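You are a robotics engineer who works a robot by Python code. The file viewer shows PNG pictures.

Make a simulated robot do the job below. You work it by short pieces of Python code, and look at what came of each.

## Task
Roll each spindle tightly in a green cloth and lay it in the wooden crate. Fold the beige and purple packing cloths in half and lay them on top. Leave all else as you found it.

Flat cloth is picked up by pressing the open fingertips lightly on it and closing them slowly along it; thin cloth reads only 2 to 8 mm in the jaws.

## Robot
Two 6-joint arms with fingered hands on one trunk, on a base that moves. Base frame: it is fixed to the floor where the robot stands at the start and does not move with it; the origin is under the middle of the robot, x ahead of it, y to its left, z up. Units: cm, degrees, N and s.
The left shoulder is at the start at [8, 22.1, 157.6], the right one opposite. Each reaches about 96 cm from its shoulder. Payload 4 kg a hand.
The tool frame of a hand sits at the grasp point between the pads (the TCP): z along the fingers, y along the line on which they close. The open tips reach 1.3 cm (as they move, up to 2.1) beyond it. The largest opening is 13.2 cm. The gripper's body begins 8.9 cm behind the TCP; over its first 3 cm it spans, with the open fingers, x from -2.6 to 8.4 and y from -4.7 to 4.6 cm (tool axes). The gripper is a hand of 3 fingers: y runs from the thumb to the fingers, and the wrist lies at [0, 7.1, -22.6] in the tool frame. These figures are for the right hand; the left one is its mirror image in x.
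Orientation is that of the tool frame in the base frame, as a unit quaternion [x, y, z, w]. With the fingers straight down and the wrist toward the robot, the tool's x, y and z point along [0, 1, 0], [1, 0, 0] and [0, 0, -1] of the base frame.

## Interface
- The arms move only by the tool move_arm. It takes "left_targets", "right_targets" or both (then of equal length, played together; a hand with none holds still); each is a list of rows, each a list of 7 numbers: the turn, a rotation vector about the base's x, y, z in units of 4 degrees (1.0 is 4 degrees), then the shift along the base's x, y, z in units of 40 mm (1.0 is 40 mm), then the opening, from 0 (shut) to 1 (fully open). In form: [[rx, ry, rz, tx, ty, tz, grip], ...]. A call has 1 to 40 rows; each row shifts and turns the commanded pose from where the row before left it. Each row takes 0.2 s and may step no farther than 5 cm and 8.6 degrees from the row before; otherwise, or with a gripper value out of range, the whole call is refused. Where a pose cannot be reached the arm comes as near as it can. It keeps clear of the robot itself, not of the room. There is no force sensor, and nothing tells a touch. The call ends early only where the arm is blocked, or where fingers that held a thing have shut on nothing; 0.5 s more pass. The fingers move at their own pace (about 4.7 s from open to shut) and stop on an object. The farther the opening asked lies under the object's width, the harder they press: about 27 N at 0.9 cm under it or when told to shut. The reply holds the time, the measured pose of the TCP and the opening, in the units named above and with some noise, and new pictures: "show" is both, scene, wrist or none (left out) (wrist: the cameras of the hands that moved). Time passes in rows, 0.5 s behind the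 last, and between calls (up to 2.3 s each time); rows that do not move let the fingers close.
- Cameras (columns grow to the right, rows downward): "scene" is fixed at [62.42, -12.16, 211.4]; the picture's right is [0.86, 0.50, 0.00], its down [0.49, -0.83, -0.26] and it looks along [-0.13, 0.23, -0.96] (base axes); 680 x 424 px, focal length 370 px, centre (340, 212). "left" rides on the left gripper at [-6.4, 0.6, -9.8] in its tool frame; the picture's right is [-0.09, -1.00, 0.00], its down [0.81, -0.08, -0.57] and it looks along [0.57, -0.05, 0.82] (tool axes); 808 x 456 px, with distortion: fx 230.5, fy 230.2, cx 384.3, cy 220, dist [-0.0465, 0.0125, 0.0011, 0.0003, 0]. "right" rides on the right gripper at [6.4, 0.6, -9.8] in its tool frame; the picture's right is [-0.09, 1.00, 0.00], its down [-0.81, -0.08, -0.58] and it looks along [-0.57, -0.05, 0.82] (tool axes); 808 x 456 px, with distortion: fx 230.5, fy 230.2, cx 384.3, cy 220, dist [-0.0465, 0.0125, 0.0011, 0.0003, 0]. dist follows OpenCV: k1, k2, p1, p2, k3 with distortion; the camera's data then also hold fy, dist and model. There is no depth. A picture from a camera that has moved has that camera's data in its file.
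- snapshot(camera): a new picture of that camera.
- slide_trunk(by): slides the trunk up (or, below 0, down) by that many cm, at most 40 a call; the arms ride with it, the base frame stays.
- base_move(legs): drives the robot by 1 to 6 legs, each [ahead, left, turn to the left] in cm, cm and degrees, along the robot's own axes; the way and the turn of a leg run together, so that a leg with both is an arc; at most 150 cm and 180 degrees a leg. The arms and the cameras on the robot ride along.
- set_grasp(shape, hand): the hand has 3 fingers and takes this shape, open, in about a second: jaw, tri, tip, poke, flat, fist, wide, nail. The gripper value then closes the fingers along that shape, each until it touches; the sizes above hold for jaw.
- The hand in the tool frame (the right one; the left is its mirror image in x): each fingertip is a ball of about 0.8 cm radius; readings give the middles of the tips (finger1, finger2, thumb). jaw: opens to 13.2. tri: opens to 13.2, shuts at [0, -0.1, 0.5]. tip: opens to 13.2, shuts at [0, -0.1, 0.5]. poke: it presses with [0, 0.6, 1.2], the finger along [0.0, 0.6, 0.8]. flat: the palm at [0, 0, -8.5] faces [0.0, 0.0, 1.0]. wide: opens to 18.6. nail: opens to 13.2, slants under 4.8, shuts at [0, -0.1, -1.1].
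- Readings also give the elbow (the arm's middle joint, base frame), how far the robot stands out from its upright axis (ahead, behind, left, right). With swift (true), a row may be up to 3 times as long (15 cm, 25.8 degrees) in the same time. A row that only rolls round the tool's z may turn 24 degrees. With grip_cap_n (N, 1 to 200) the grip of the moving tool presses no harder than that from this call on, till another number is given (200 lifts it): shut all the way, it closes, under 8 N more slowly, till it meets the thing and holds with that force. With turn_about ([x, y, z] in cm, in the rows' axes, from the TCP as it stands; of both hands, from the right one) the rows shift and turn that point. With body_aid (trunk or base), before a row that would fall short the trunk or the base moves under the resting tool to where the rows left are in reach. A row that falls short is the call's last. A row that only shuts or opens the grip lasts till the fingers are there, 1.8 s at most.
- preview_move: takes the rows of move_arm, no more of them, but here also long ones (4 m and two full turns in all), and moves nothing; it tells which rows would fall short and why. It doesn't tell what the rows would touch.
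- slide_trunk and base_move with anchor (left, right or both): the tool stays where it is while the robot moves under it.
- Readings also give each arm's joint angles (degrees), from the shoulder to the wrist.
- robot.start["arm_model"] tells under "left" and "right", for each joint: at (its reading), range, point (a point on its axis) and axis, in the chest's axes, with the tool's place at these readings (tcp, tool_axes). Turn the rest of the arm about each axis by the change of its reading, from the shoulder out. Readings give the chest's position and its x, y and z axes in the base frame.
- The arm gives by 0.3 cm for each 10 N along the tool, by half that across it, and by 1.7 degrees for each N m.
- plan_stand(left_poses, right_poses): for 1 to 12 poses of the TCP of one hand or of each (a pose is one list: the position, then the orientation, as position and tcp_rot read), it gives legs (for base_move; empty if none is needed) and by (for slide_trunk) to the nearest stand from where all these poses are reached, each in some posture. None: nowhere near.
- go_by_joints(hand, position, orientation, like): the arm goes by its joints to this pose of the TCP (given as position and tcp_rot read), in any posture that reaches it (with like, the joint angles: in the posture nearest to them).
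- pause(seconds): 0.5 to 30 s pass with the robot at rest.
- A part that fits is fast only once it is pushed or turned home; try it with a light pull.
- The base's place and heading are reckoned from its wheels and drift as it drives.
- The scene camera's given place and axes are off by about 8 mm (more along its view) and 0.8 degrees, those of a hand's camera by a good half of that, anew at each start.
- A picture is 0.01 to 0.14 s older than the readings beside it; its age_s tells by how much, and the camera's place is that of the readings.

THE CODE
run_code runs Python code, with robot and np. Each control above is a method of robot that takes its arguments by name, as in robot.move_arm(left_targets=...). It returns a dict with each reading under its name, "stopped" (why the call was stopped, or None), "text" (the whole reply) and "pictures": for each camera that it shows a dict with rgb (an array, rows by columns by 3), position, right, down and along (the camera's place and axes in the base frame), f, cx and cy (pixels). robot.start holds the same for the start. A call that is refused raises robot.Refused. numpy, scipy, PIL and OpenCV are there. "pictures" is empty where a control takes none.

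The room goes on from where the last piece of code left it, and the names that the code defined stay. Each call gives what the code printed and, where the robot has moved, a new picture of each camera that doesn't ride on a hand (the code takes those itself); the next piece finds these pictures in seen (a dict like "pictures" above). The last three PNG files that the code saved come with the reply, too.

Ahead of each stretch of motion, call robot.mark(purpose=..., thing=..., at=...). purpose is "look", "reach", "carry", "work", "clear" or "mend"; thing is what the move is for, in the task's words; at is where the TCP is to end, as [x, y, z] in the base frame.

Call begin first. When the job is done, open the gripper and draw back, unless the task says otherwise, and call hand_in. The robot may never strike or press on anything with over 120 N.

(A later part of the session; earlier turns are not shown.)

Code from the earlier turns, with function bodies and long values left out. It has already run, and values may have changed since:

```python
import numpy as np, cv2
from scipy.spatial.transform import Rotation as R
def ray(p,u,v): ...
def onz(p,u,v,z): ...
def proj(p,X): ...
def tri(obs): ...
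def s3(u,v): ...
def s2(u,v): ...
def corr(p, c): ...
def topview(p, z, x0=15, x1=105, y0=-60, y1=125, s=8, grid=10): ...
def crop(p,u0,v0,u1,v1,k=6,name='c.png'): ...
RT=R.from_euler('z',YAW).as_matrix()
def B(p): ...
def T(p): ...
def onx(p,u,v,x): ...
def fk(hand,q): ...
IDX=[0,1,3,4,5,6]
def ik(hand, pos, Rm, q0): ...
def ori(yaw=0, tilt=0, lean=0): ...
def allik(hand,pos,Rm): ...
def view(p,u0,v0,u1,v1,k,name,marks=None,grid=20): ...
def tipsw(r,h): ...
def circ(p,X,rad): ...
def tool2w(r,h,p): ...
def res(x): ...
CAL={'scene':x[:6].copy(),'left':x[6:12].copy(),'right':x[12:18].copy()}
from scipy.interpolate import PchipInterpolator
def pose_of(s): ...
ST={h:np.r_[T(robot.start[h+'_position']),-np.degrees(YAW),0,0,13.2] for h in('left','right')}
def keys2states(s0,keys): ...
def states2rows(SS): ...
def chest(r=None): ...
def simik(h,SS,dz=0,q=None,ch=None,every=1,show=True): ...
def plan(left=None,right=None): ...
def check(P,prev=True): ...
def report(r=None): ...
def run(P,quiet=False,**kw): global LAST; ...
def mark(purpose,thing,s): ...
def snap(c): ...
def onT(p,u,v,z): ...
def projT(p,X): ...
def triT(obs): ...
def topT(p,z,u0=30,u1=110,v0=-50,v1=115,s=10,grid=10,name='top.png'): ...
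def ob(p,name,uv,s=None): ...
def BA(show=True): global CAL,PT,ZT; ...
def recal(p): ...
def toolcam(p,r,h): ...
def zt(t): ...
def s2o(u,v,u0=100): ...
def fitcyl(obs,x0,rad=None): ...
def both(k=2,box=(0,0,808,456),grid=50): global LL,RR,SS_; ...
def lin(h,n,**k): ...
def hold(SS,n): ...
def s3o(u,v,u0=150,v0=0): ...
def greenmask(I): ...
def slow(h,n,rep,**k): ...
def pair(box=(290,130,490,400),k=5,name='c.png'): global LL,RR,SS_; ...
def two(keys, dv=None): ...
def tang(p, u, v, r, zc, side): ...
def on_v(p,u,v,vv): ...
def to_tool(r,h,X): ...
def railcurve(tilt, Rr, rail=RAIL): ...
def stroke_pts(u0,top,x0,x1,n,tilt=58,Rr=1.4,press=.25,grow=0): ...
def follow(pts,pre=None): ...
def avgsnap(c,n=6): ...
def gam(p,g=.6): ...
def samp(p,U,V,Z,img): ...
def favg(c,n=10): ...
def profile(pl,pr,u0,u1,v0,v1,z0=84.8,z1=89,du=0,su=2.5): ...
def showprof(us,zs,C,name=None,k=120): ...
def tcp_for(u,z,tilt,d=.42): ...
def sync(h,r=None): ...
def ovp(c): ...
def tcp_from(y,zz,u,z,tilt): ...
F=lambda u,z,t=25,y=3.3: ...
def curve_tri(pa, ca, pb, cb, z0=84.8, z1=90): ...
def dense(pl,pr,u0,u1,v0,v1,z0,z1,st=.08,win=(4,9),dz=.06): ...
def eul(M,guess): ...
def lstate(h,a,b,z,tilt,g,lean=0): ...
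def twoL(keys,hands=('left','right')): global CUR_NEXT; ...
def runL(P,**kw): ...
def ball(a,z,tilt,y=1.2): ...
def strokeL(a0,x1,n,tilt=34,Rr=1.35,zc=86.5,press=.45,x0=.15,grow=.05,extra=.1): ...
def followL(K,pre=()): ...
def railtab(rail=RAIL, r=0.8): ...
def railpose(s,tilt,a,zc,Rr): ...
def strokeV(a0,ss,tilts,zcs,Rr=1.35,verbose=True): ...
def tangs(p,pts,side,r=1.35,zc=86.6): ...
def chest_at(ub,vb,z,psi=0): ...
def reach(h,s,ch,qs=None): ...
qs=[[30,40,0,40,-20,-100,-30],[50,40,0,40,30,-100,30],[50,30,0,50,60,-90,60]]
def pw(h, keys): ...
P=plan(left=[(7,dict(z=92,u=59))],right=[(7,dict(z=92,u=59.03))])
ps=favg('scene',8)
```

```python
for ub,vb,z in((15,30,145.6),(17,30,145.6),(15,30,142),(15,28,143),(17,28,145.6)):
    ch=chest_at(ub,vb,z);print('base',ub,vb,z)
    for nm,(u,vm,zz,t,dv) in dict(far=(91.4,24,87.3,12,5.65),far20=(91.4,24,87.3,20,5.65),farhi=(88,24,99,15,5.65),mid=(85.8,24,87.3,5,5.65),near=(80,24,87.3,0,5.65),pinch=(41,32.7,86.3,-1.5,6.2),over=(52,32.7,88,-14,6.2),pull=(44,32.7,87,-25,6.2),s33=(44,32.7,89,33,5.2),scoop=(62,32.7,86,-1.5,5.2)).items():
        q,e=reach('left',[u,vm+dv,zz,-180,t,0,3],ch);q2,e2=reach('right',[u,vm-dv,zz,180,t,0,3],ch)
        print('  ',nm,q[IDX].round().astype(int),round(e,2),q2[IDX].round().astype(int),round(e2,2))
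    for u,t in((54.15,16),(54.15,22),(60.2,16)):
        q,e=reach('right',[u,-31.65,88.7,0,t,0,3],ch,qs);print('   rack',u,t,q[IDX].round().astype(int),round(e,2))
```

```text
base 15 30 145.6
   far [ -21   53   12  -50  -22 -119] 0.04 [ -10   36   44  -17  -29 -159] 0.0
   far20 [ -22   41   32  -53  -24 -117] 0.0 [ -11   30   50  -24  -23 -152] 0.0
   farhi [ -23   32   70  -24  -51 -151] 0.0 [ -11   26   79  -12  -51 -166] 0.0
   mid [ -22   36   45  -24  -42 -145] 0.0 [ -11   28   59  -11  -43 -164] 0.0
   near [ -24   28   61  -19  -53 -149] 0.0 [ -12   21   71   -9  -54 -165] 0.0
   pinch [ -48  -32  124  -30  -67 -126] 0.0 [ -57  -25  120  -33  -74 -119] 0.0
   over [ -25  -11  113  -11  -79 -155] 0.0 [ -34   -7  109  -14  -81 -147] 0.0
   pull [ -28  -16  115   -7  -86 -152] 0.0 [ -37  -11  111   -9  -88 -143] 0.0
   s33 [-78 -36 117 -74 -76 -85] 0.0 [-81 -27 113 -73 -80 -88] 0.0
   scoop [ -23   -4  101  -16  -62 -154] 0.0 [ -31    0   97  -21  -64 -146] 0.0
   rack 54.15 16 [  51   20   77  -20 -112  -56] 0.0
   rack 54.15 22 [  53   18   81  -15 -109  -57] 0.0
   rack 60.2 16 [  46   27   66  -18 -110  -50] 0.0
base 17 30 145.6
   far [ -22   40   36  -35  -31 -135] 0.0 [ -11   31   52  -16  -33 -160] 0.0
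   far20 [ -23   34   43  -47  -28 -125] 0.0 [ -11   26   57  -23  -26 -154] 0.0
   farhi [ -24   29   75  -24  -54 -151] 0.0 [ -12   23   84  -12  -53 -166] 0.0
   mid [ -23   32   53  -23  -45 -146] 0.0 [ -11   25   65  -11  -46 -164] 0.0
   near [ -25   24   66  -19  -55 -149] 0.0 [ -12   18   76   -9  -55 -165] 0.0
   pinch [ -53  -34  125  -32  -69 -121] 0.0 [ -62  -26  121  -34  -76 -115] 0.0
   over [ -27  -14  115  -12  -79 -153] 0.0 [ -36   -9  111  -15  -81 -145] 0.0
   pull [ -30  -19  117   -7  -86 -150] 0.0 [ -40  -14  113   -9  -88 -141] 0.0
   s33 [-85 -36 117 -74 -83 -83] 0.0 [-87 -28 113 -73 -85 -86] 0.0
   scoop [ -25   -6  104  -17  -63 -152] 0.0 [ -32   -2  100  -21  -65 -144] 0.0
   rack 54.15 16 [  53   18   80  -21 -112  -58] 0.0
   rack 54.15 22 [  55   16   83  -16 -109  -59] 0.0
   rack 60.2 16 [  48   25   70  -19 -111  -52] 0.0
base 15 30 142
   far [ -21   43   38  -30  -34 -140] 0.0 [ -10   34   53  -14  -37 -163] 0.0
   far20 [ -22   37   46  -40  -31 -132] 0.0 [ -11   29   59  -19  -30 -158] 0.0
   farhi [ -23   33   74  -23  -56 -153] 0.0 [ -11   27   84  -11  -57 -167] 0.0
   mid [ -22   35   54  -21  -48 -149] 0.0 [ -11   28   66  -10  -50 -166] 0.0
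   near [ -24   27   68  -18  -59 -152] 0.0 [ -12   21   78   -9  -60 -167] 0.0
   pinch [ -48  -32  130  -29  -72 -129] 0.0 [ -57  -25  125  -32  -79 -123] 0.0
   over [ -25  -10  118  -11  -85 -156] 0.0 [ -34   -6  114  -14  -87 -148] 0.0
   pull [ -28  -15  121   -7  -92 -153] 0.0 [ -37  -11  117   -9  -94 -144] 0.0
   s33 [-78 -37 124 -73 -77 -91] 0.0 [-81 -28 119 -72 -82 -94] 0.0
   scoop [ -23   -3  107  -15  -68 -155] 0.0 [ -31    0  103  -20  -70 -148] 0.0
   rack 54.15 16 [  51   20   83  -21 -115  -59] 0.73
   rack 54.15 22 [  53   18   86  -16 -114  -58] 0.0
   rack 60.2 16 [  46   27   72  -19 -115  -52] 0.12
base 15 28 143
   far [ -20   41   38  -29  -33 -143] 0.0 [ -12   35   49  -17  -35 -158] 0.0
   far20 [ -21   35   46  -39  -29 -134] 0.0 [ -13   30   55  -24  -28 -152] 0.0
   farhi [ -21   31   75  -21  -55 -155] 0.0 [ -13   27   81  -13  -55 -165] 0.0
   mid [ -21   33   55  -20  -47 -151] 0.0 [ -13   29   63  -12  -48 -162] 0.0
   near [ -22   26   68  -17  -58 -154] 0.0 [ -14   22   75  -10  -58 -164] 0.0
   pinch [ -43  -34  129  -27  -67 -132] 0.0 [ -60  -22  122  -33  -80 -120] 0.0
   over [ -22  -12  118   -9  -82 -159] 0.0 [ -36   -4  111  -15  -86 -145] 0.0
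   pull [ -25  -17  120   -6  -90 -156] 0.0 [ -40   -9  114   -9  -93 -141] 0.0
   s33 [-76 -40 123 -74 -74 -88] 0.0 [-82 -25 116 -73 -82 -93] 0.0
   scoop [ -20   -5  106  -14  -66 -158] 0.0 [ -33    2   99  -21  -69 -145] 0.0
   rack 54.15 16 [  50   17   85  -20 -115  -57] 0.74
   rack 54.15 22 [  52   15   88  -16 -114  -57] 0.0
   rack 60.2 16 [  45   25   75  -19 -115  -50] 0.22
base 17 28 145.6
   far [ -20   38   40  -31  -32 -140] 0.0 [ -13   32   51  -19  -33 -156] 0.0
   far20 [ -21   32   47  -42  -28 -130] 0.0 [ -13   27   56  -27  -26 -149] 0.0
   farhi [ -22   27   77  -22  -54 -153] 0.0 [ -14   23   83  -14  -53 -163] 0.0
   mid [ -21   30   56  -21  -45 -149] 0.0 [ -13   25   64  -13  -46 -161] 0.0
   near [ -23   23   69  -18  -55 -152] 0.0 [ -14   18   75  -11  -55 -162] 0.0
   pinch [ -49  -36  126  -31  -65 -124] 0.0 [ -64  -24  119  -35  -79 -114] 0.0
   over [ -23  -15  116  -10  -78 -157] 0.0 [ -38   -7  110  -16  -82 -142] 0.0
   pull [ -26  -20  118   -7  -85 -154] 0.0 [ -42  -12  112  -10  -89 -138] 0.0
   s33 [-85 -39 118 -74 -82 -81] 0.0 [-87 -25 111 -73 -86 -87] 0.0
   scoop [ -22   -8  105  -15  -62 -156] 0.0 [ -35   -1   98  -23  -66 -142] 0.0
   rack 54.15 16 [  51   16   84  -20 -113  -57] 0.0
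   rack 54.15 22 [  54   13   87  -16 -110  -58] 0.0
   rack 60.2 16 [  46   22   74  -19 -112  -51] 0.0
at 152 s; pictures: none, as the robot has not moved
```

```python
def bistate(h,m):
    u,v,z,psi,tilt,b,g=m;sg=1 if h=='left' else -1;ps=np.radians(psi)
    M=R.from_euler('z',ps).as_matrix()@ori(180,tilt,0);e=eul(M,[-180*sg+psi,tilt,0])
    return np.r_[u-sg*b*np.sin(ps),v+sg*b*np.cos(ps),z,e,g]
BK='u v z psi tilt b g'.split()
def bimid():
    a,b=ST['left'],ST['right'];d=a[:3]-b[:3]
    Mx=ori(*b[3:6]);psi=np.degrees(np.arctan2(-d[0],d[1]))
    zt_=R.from_euler('z',-psi,degrees=True).as_matrix()@Mx[:,2]
    return np.r_[(a[:3]+b[:3])/2,psi,np.degrees(np.arctan2(zt_[0],-zt_[2])),np.linalg.norm(d[:2])/2,b[6]]
def bi(keys,linear=False):
    m0=bimid();ts=[0];S=[m0]
    for n,k in keys:
        s=S[-1].copy()
        for a,b in k.items(): s[BK.index(a)]=b
        ts.append(ts[-1]+n);S.append(s)
    S=np.array(S);ts=np.array(ts,float);t=np.arange(0,int(ts[-1])+1)
    if linear: Mm=np.stack([np.interp(t,ts,S[:,i]) for i in range(7)],1)
    else: Mm=PchipInterpolator(np.r_[-1,ts,ts[-1]+1],np.vstack([S[0],S,S[-1]]))(t)
    P={}
    for h in('left','right'):
        A=np.array([bistate(h,m) for m in Mm]);d=ST[h]-A[0]
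        A+=np.linspace(1,0,len(A))[:,None]*d   # blend out any start mismatch
        P[h]=A
    return P
print(bimid())
tg=T([57,-5.5,101])
P=bi([(14,dict(u=tg[0],v=tg[1],z=101,psi=-8.85,tilt=5))])
check(P)
```

```text
[59.015       1.65       92.          0.15211233 -1.49999472  5.65001991  1.        ]
left 14 rows, max turn 1.2, max shift 2.0
left ik err max 0.00 at 3 min [ -29.    9.   97.  -20.  -77. -161.] max [  -9.   15.  102.  -12.  -69. -154.] step [2. 1. 1. 1. 1. 1.] end [ -29.   15.  102.  -20.  -77. -154.]
right 14 rows, max turn 1.2, max shift 2.0
right ik err max 0.00 at 2 min [ -30.    9.   79.  -15.  -76. -166.] max [ -15.   22.  110.  -11.  -65. -156.] step [2. 1. 3. 0. 1. 1.] end [ -15.    9.  110.  -11.  -76. -166.]
every row is in reach
left fingertips at the last pose, as now bent (base frame): [[55.9, 1.4, 100.3], [55.8, -1.0, 100.3], [58.4, 0.2, 100.6]]
right fingertips at the last pose, as now bent (base frame): [[56.0, -12.3, 100.3], [55.8, -9.9, 100.3], [58.3, -11.1, 100.6]]
at 152 s; pictures: scene
```

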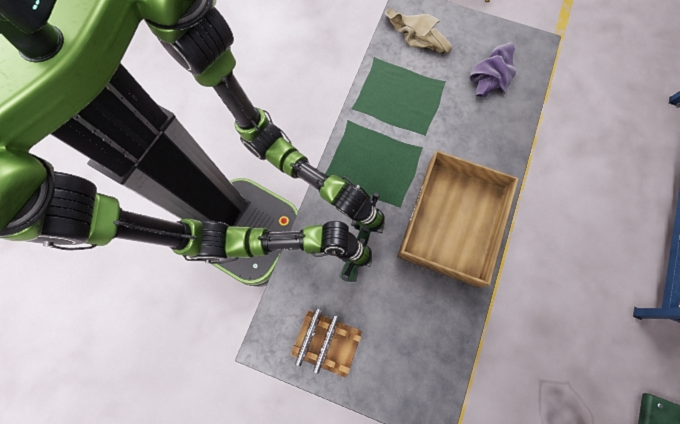

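```python
P=bi([(7,dict(u=60,v=-1,z=101,psi=-3,tilt=3))])
mark('carry','the rolled spindle, to the crate',[91.4,24,87.5])
r=run(P,quiet=True)
S_before=favg('scene',6)
r=robot.base_move(legs=[[13.65,30.72,8.85]]);LAST=r
print(r['text'])
print({k:v for k,v in r['pictures']['scene'].items() if k!='rgb'})
```

```text
clock: 166.5
left_position: [66.93, 56.01, 100.98]
left_tcp_rot: [0.794, -0.607, 0.017, -0.019]
left_width: 0.59
left_shape: jaw
left_fingertips: [[-1.11, 1.28, 0.6], [1.22, 1.33, 0.61], [-0.05, -1.35, 0.49]]
left_joint angles: [-12.0, 12.2, 0.0, 107.2, -12.3, -78.0, -163.9]
left_elbow: [27.0, 55.4, 109.8]
right_position: [69.98, 45.12, 100.98]
right_tcp_rot: [0.793, -0.609, 0.017, -0.019]
right_width: 0.7
right_shape: jaw
right_fingertips: [[1.15, 1.18, 0.51], [-1.19, 1.42, 0.59], [-0.01, -1.21, 0.37]]
right_joint angles: [-28.7, 21.4, 0.0, 93.9, -16.2, -75.3, -158.8]
right_elbow: [36.0, 23.0, 112.1]
trunk travel left (down, up): [-70.9, 13.1]
robot x, y, heading: [10.68, 33.2, 9.3]
stands out: [66.0, 29.0, 31.0, 32.0]
chest position: [11.45, 32.99, 145.63]
chest axes: [[0.987, 0.1605, -0.003], [-0.1605, 0.987, 0.0], [0.003, 0.0004, 1.0]]
{'position': array([ 62.42, -12.16, 211.4 ]), 'right': array([0.8638, 0.5039, 0.    ]), 'down': array([ 0.486 , -0.8331, -0.2641]), 'along': array([-0.1331,  0.2281, -0.9645]), 'f': 370.0, 'cx': 340.0, 'cy': 212.0, 'age_s': 0.043}
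at 166 s; pictures: scene
```

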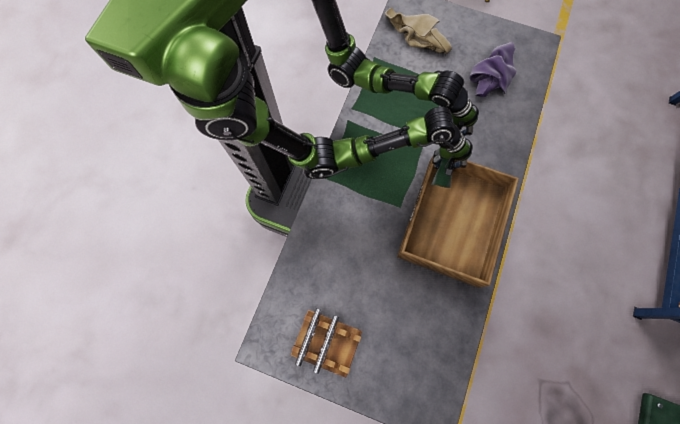

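```python
def ride(b0,b1):
    # carry the commanded poses along with the base
    dth=b1[2]-b0[2];Rz=R.from_euler('z',dth,degrees=True).as_matrix()
    for h in('left','right'):
        p,M=pose_of(ST[h]);p=Rz@(p-[b0[0],b0[1],0])+[b1[0],b1[1],0];s=ST[h].copy()
        s[:3]=T(p);s[3:6]=eul(RT.T@Rz@M,s[3:6]+[dth,0,0]);ST[h]=s
ride([.04,-.04,0],LAST['robot x, y, heading']);report();print(T([10.68,33.2,0]),bimid())
both(2)
```

```text
left cmd [  74.37   45.53  101.   -173.71    2.98    0.33    1.  ] off [ 0.38 -0.48 -0.02] [-0.2  0.1  0. ] w 0.59 tips [[-1.11, 1.28, 0.6], [1.22, 1.33, 0.61], [-0.05, -1.35, 0.49]] q [-12.0, 12.2, 107.2, -12.3, -78.0, -163.9]
right cmd [ 75.61  34.29 101.   186.29   2.98   0.33   1.  ] off [ 0.48 -0.48 -0.02] [-0.2  0.1 -0.2] w 0.7 tips [[1.15, 1.18, 0.51], [-1.19, 1.42, 0.59], [-0.01, -1.21, 0.37]] q [-28.7, 21.4, 93.9, -16.2, -75.3, -158.8]
t 166.5 chest [11.45, 32.99, 145.63] base [10.68, 33.2, 9.3]
[15.6606085  31.16163894  0.        ] [ 74.99324238  39.9106971  101.           6.3          2.99999438   5.65001991   1.        ]
at 167 s; pictures: r.png, l.png
```

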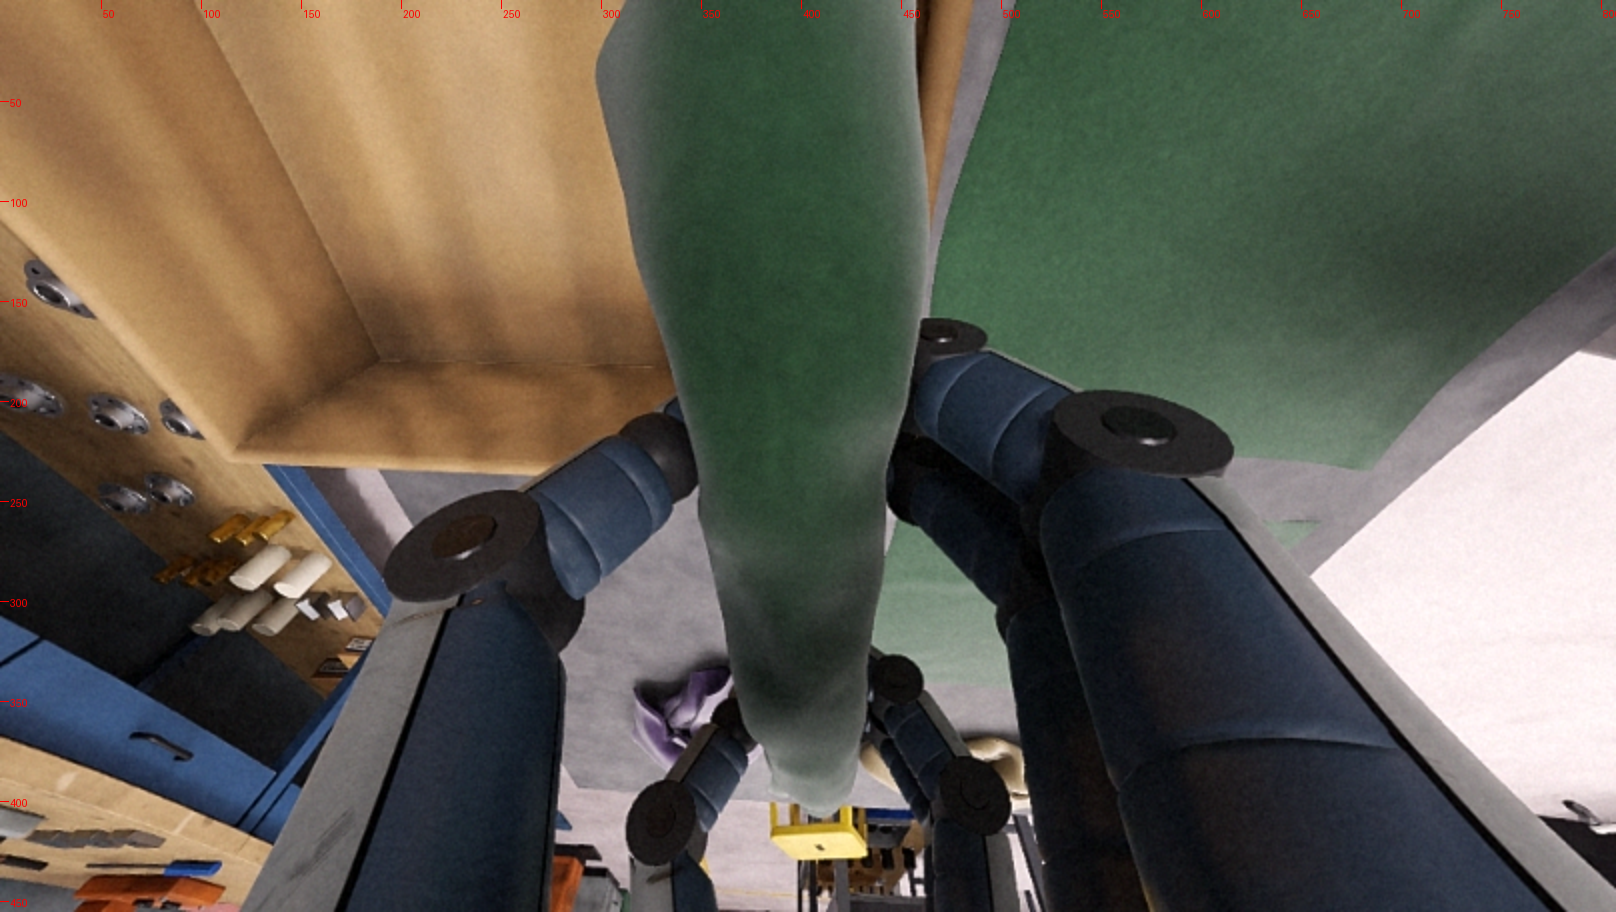

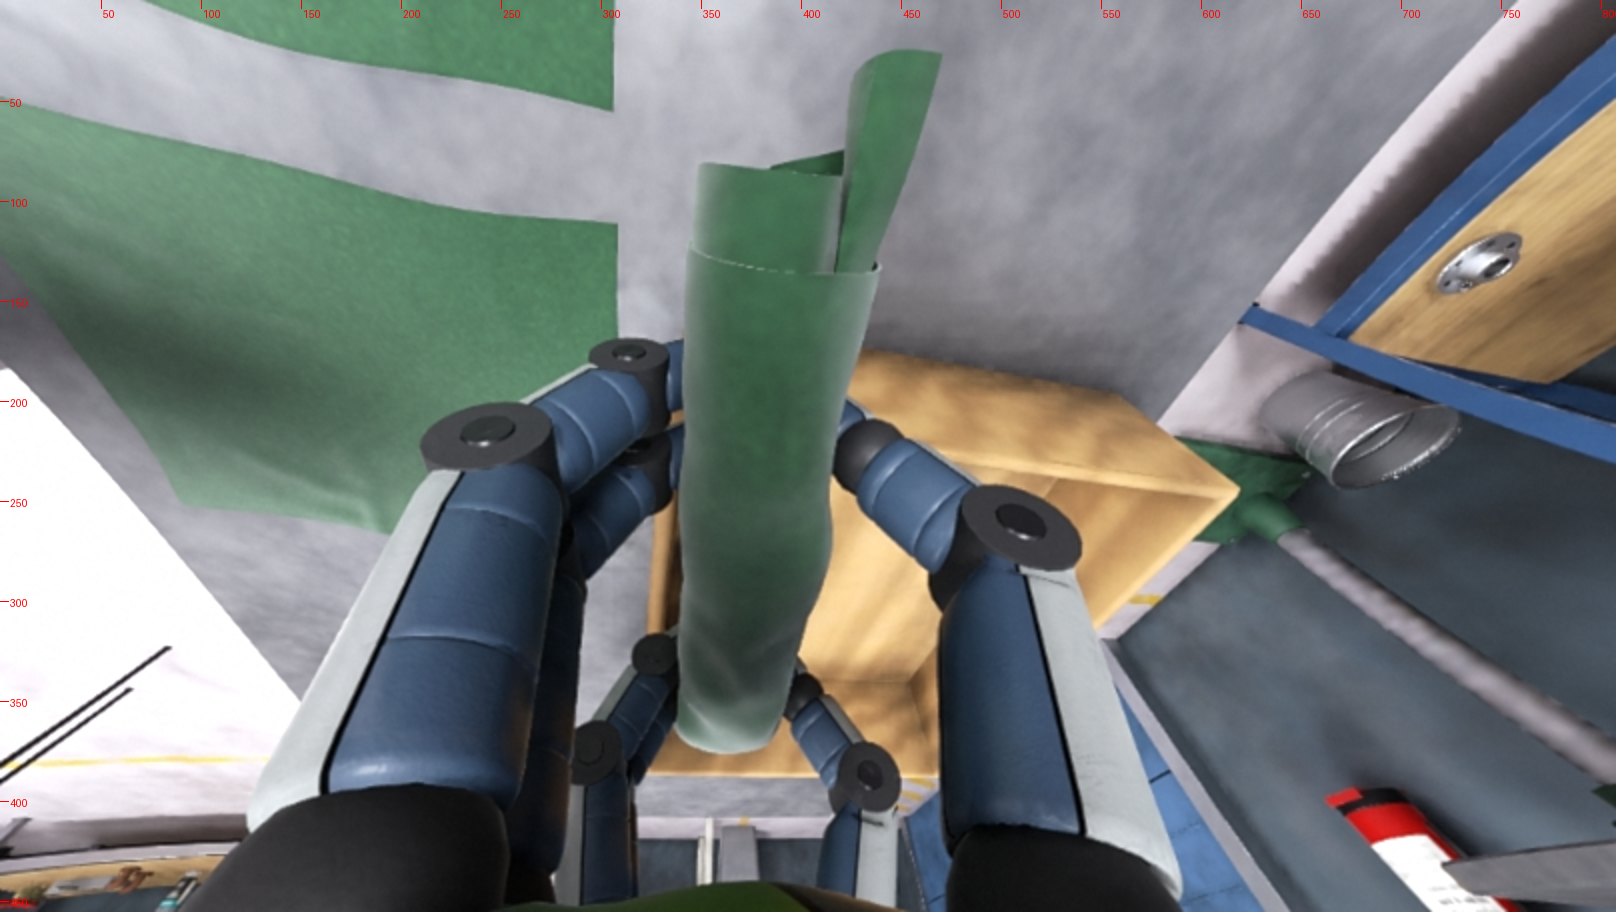

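```python
for h in('left','right'):
    g=ST[h][6];sync(h);ST[h][:3]-=[.06,.02,-.06];ST[h][6]=g
report();print(bimid())
S0=recal(robot.start['pictures']['scene']) if False else S_before
print('left cam: c3 far-right',onT(LL,*s2(613,111),85.15).round(2),'c2 far-left',onT(LL,*s2(618,224),85.15).round(2),'c2 near-right',onT(LL,*s2(183,505),85.15).round(2))
print('right cam: c2 near-left',onT(RR,*s2(1372,470),85.15).round(2),'c3 near-right',onT(RR,*s2(1316,521),85.15).round(2))
print('crate far-left top outer',triT([(LL,*s2(1239,491)),(RR,*s2(232,462))]))
print('crate far-left bottom outer',onT(LL,*s2(1121,394),85.0).round(2),'floor corner',[onT(RR,*s2(381,360),z).round(2) for z in(85.5,86,86.5)],'floor corner right',[onT(LL,*s2(908,682),z).round(2) for z in(85.5,86,86.5)])
a=topT(gam(S_before),85.15,32,72,14,80,20,2,'top.png')
L0p=corr(robot.start['pictures']['left'],CAL['left'])
print('start left cam: c2 far-left',onT(L0p,*s2(395,142),85.15).round(2),'c2 near-left',onT(L0p,*s2(1122,106),85.15).round(2),'c3 far-right',onT(L0p,*s2(452,258),85.15).round(2),'c3 near-right',onT(L0p,*s2(1092,230),85.15).round(2))
```

```text
left cmd [  74.69   45.03  101.04 -173.65    2.92    0.1     1.  ] off [ 0.06  0.02 -0.06] [-0.  0.  0.] w 0.59 tips [[-1.11, 1.28, 0.6], [1.22, 1.33, 0.61], [-0.05, -1.35, 0.49]] q [-12.0, 12.2, 107.2, -12.3, -78.0, -163.9]
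right cmd [ 76.03  33.8  101.04 186.1    2.92   0.09   1.  ] off [ 0.06  0.02 -0.06] [ 0. -0.  0.] w 0.7 tips [[1.15, 1.18, 0.51], [-1.19, 1.42, 0.59], [-0.01, -1.21, 0.37]] q [-28.7, 21.4, 93.9, -16.2, -75.3, -158.8]
t 166.5 chest [11.45, 32.99, 145.63] base [10.68, 33.2, 9.3]
[ 75.3593417   39.41132192 101.04         6.79614944   2.9102338    5.65452474   1.        ]
left cam: c3 far-right [67.71 50.13 85.15] c2 far-left [68.08 45.34 85.15] c2 near-right [37.76 20.79 85.15]
right cam: c2 near-left [37.63 45.97 85.15] c3 near-right [37.89 50.65 85.15]
crate far-left top outer (array([100.52,  41.21,  94.97]), [0.04, 0.04])
crate far-left bottom outer [101.35  41.21  85.  ] floor corner [array([100.56,  40.72,  85.5 ]), array([100.05,  40.47,  86.  ]), array([99.54, 40.22, 86.5 ])] floor corner right [array([100.87,   3.15,  85.5 ]), array([100.32,   4.11,  86.  ]), array([99.77,  5.07, 86.5 ])]
start left cam: c2 far-left [67.92 45.   85.15] c2 near-left [37.82 45.56 85.15] c3 far-right [67.55 49.77 85.15] c3 near-right [37.51 50.32 85.15]
at 167 s; pictures: top.png
```

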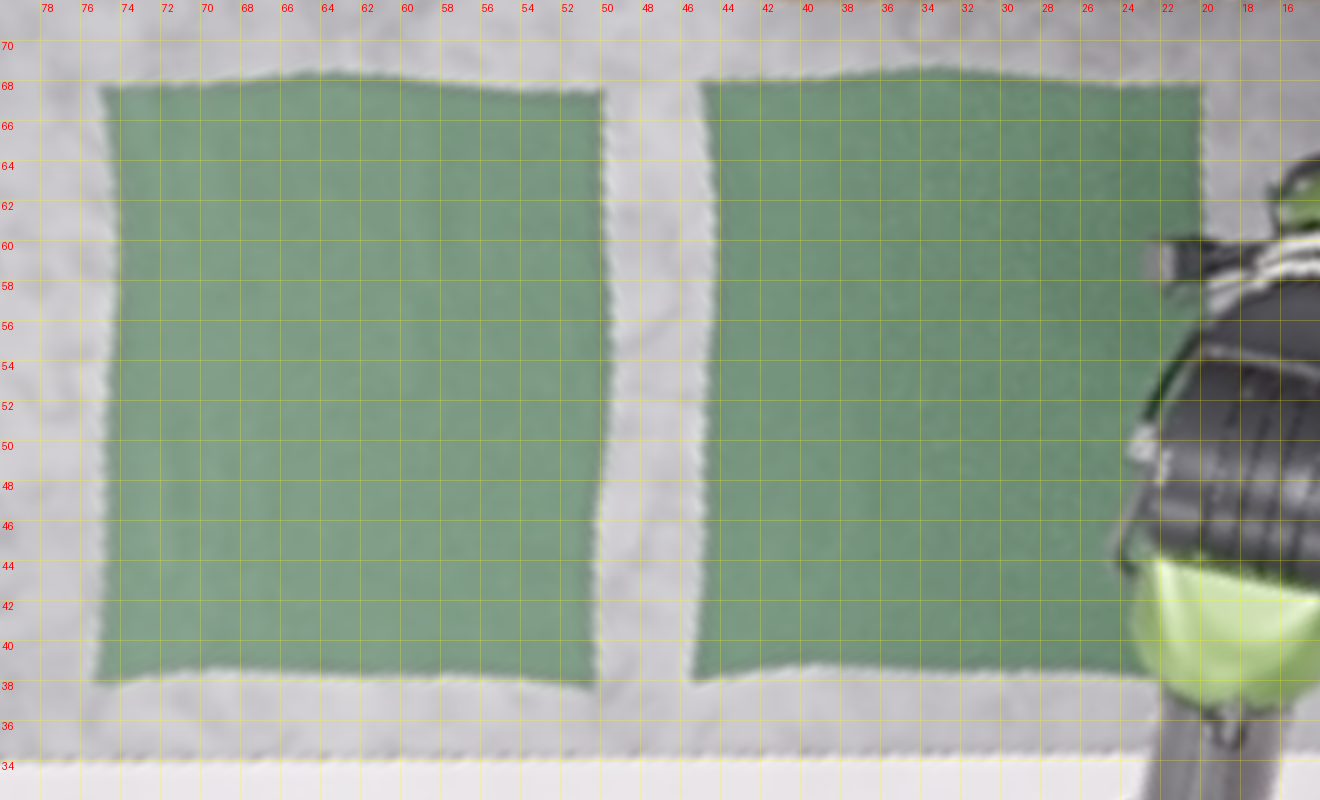

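```python
P=bi([(12,dict(u=90,v=24.3,z=98.5,psi=0.5,tilt=16)),(6,dict(u=92.6,v=23.8,z=90.6,psi=0,tilt=17)),(5,dict(u=90.6,z=87.85,tilt=15))])
check(P)
```

```text
left 23 rows, max turn 1.7, max shift 2.6
left ik err max 0.00 at 15 min [ -24.   13.   38.  -40.  -78. -164.] max [ -12.   41.  106.  -12.  -30. -131.] step [2. 2. 5. 3. 4. 4.] end [ -24.   39.   39.  -39.  -31. -131.]
right 23 rows, max turn 1.7, max shift 2.5
right ik err max 0.00 at 21 min [ -29.   21.   57.  -16.  -75. -167.] max [  -9.   30.   93.  -11.  -31. -159.] step [2. 1. 4. 1. 3. 1.] end [  -9.   28.   58.  -15.  -32. -161.]
every row is in reach
left fingertips at the last pose, as now bent (base frame): [[83.8, 44.2, 86.9], [84.1, 41.8, 86.9], [86.4, 43.4, 87.7]]
right fingertips at the last pose, as now bent (base frame): [[85.9, 30.6, 87.0], [85.4, 32.9, 86.8], [88.0, 32.1, 87.7]]
at 167 s; pictures: scene
```

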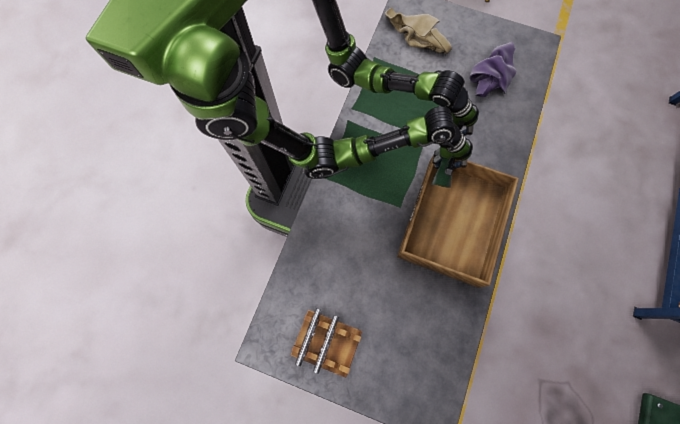

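```python
P=bi([(12,dict(u=90.5,v=24.3,z=98.5,psi=0.5,tilt=16)),(6,dict(u=93.3,v=23.8,z=90.6,psi=0,tilt=17)),(5,dict(u=91.3,z=87.85,tilt=15))])
check(P,False)
r=run(P)
both(2)
```

```text
left 23 rows, max turn 1.7, max shift 2.6
left ik err max 0.00 at 2 min [ -24.   13.   34.  -42.  -78. -164.] max [ -12.   43.  106.  -12.  -29. -128.] step [2. 2. 6. 3. 4. 4.] end [ -24.   41.   35.  -41.  -30. -129.]
right 23 rows, max turn 1.7, max shift 2.5
right ik err max 0.00 at 21 min [ -29.   22.   55.  -16.  -75. -167.] max [  -9.   31.   93.  -11.  -30. -159.] step [2. 1. 4. 1. 3. 1.] end [  -9.   29.   55.  -16.  -31. -161.]
left cmd [  91.3    29.45   87.85 -180.     15.      0.      1.  ] off [-0.    0.06 -0.02] [ 0.  -0.1  0.1] w 0.59 tips [[-1.16, 1.27, 0.6], [1.22, 1.33, 0.61], [-0.05, -1.35, 0.49]] q [-23.7, 39.0, 39.0, -39.4, -31.1, -131.0]
right cmd [ 91.3   18.15  87.85 180.    15.     0.     1.  ] off [ 0.06  0.07 -0.02] [-0.2 -0.2 -0.1] w 0.7 tips [[1.15, 1.18, 0.51], [-1.19, 1.42, 0.59], [-0.01, -1.21, 0.37]] q [-9.6, 28.3, 57.3, -16.1, -31.7, -160.6]
t 172.8 chest [11.61, 32.97, 145.63] base [10.68, 33.2, 9.3]
at 173 s; pictures: scene, r.png, l.png
```

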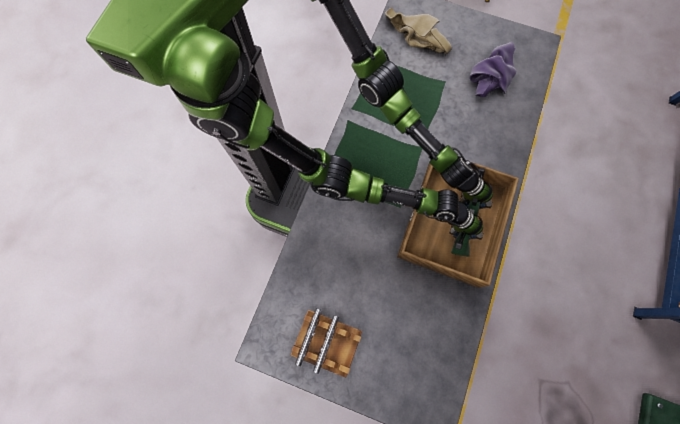

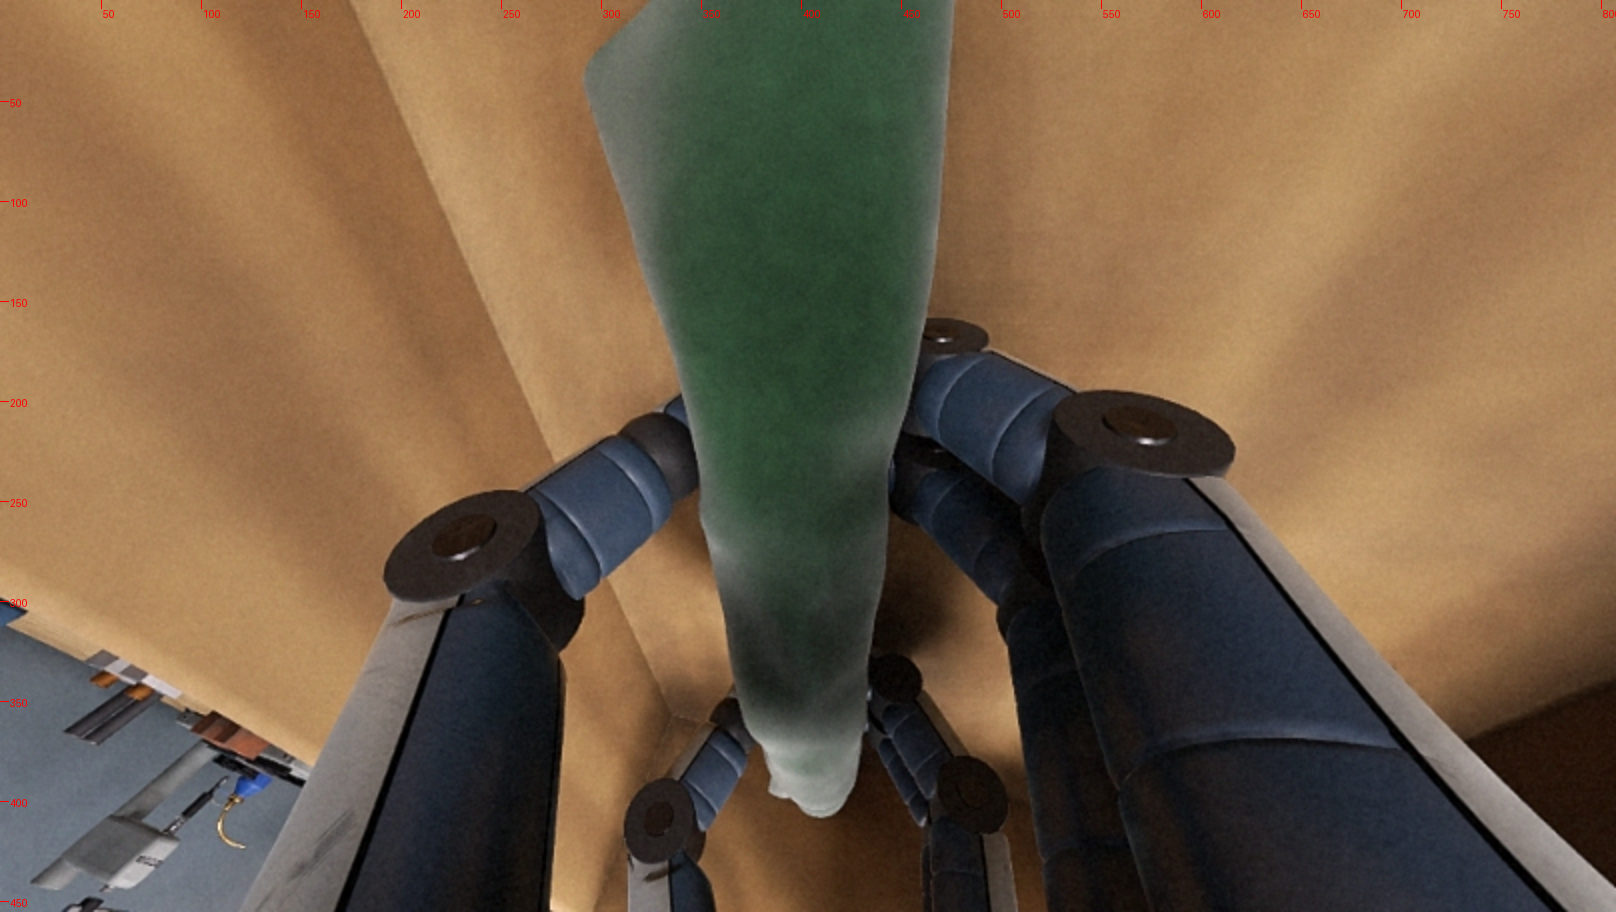

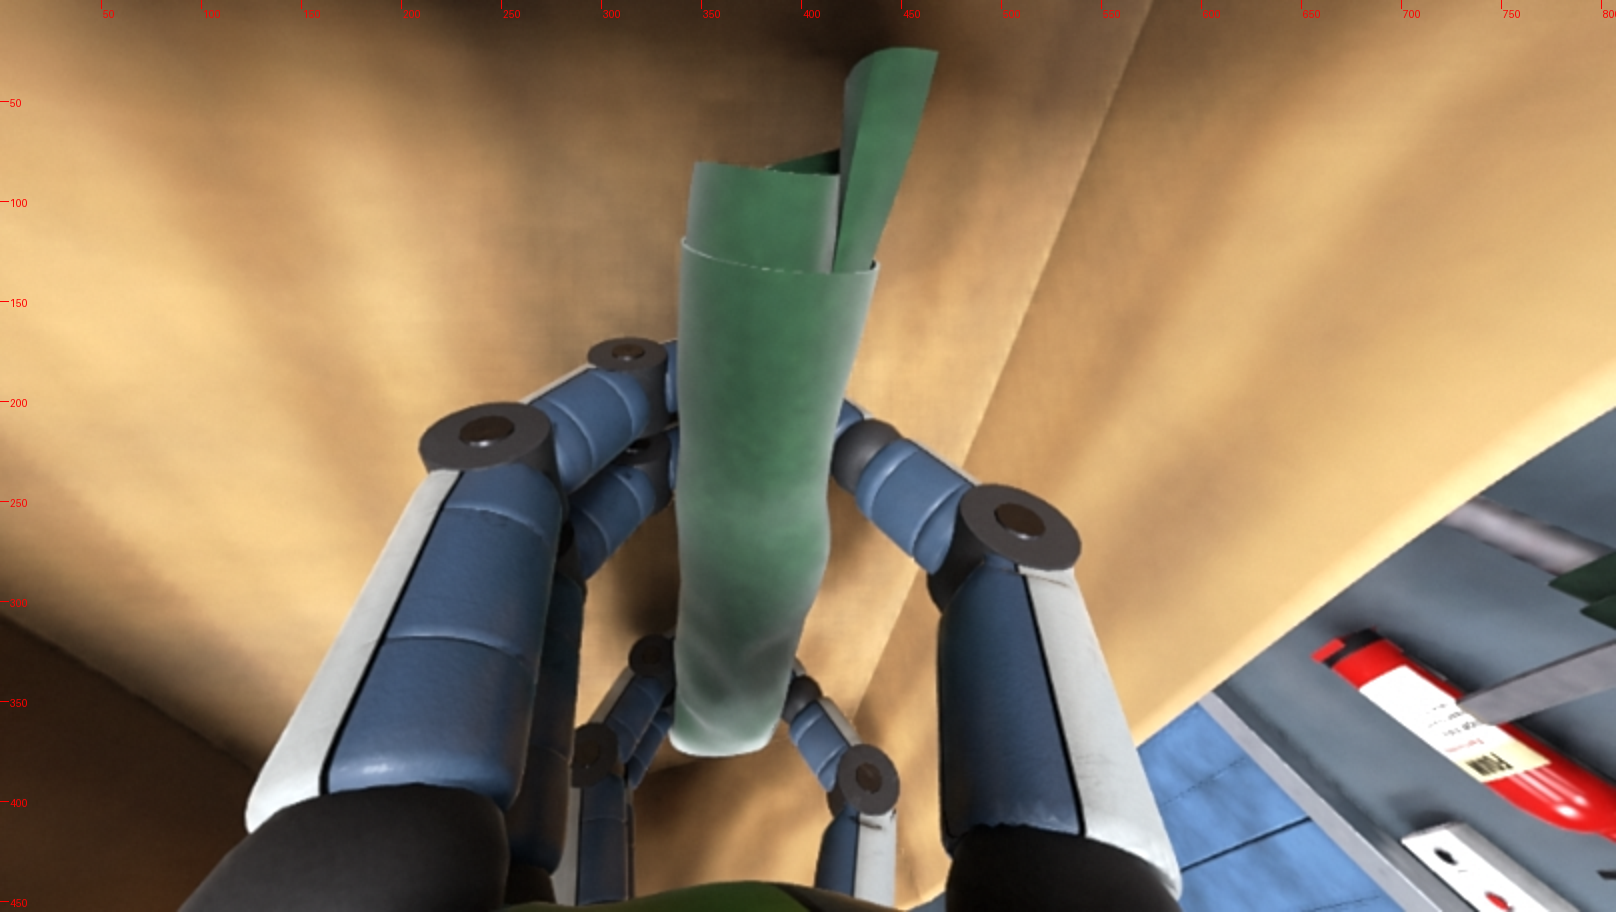

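```python
P=bi([(1,dict(z=87.72)),(7,dict(g=3.1,z=87.9)),(4,dict(g=5.0,z=88.25)),(1,{})],linear=True)
mark('clear','the rolled spindle in the crate',[89,23.8,97])
r=run(P)
P=bi([(7,dict(u=89.4,z=95.5))])
r=run(P)
both(2)
ps=favg('scene',8);topT(gam(ps,.7),87.5,70,104,0,44,25,2,'top.png')
```

```text
left cmd [  91.3    29.45   88.25 -180.     15.      0.      5.  ] off [ 0.03  0.11 -0.01] [ 0.  -0.1  0.1] w 5.07 tips [[-1.17, 3.37, 0.45], [1.18, 3.37, 0.52], [0.0, -3.36, 0.32]] q [-23.7, 38.9, 39.7, -38.5, -31.6, -132.1]
right cmd [ 91.3   18.15  88.25 180.    15.     0.     5.  ] off [-0.02  0.06  0.02] [-0.1 -0.1 -0. ] w 5.03 tips [[1.14, 3.28, 0.51], [-1.26, 3.5, 0.48], [-0.02, -3.39, 0.37]] q [-9.6, 28.2, 58.2, -15.6, -32.5, -161.1]
t 177.0 chest [11.5, 32.95, 145.63] base [10.67, 33.21, 9.3]
left cmd [  89.4    29.45   95.5  -180.     15.      0.      5.  ] off [ 0.    0.12 -0.03] [ 0.  -0.1  0.1] w 5.07 tips [[-1.17, 3.37, 0.45], [1.18, 3.37, 0.52], [0.0, -3.36, 0.32]] q [-24.4, 32.0, 63.9, -27.5, -46.6, -146.0]
right cmd [ 89.4   18.15  95.5  180.    15.     0.     5.  ] off [-0.02  0.06  0.03] [-0.1 -0.2 -0. ] w 4.95 tips [[1.14, 3.28, 0.51], [-1.26, 3.32, 0.57], [-0.02, -3.39, 0.37]] q [-9.9, 24.0, 76.8, -12.0, -46.6, -165.9]
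t 179.8 chest [11.49, 32.95, 145.64] base [10.68, 33.2, 9.3]
at 180 s; pictures: scene, r.png, l.png, top.png
```

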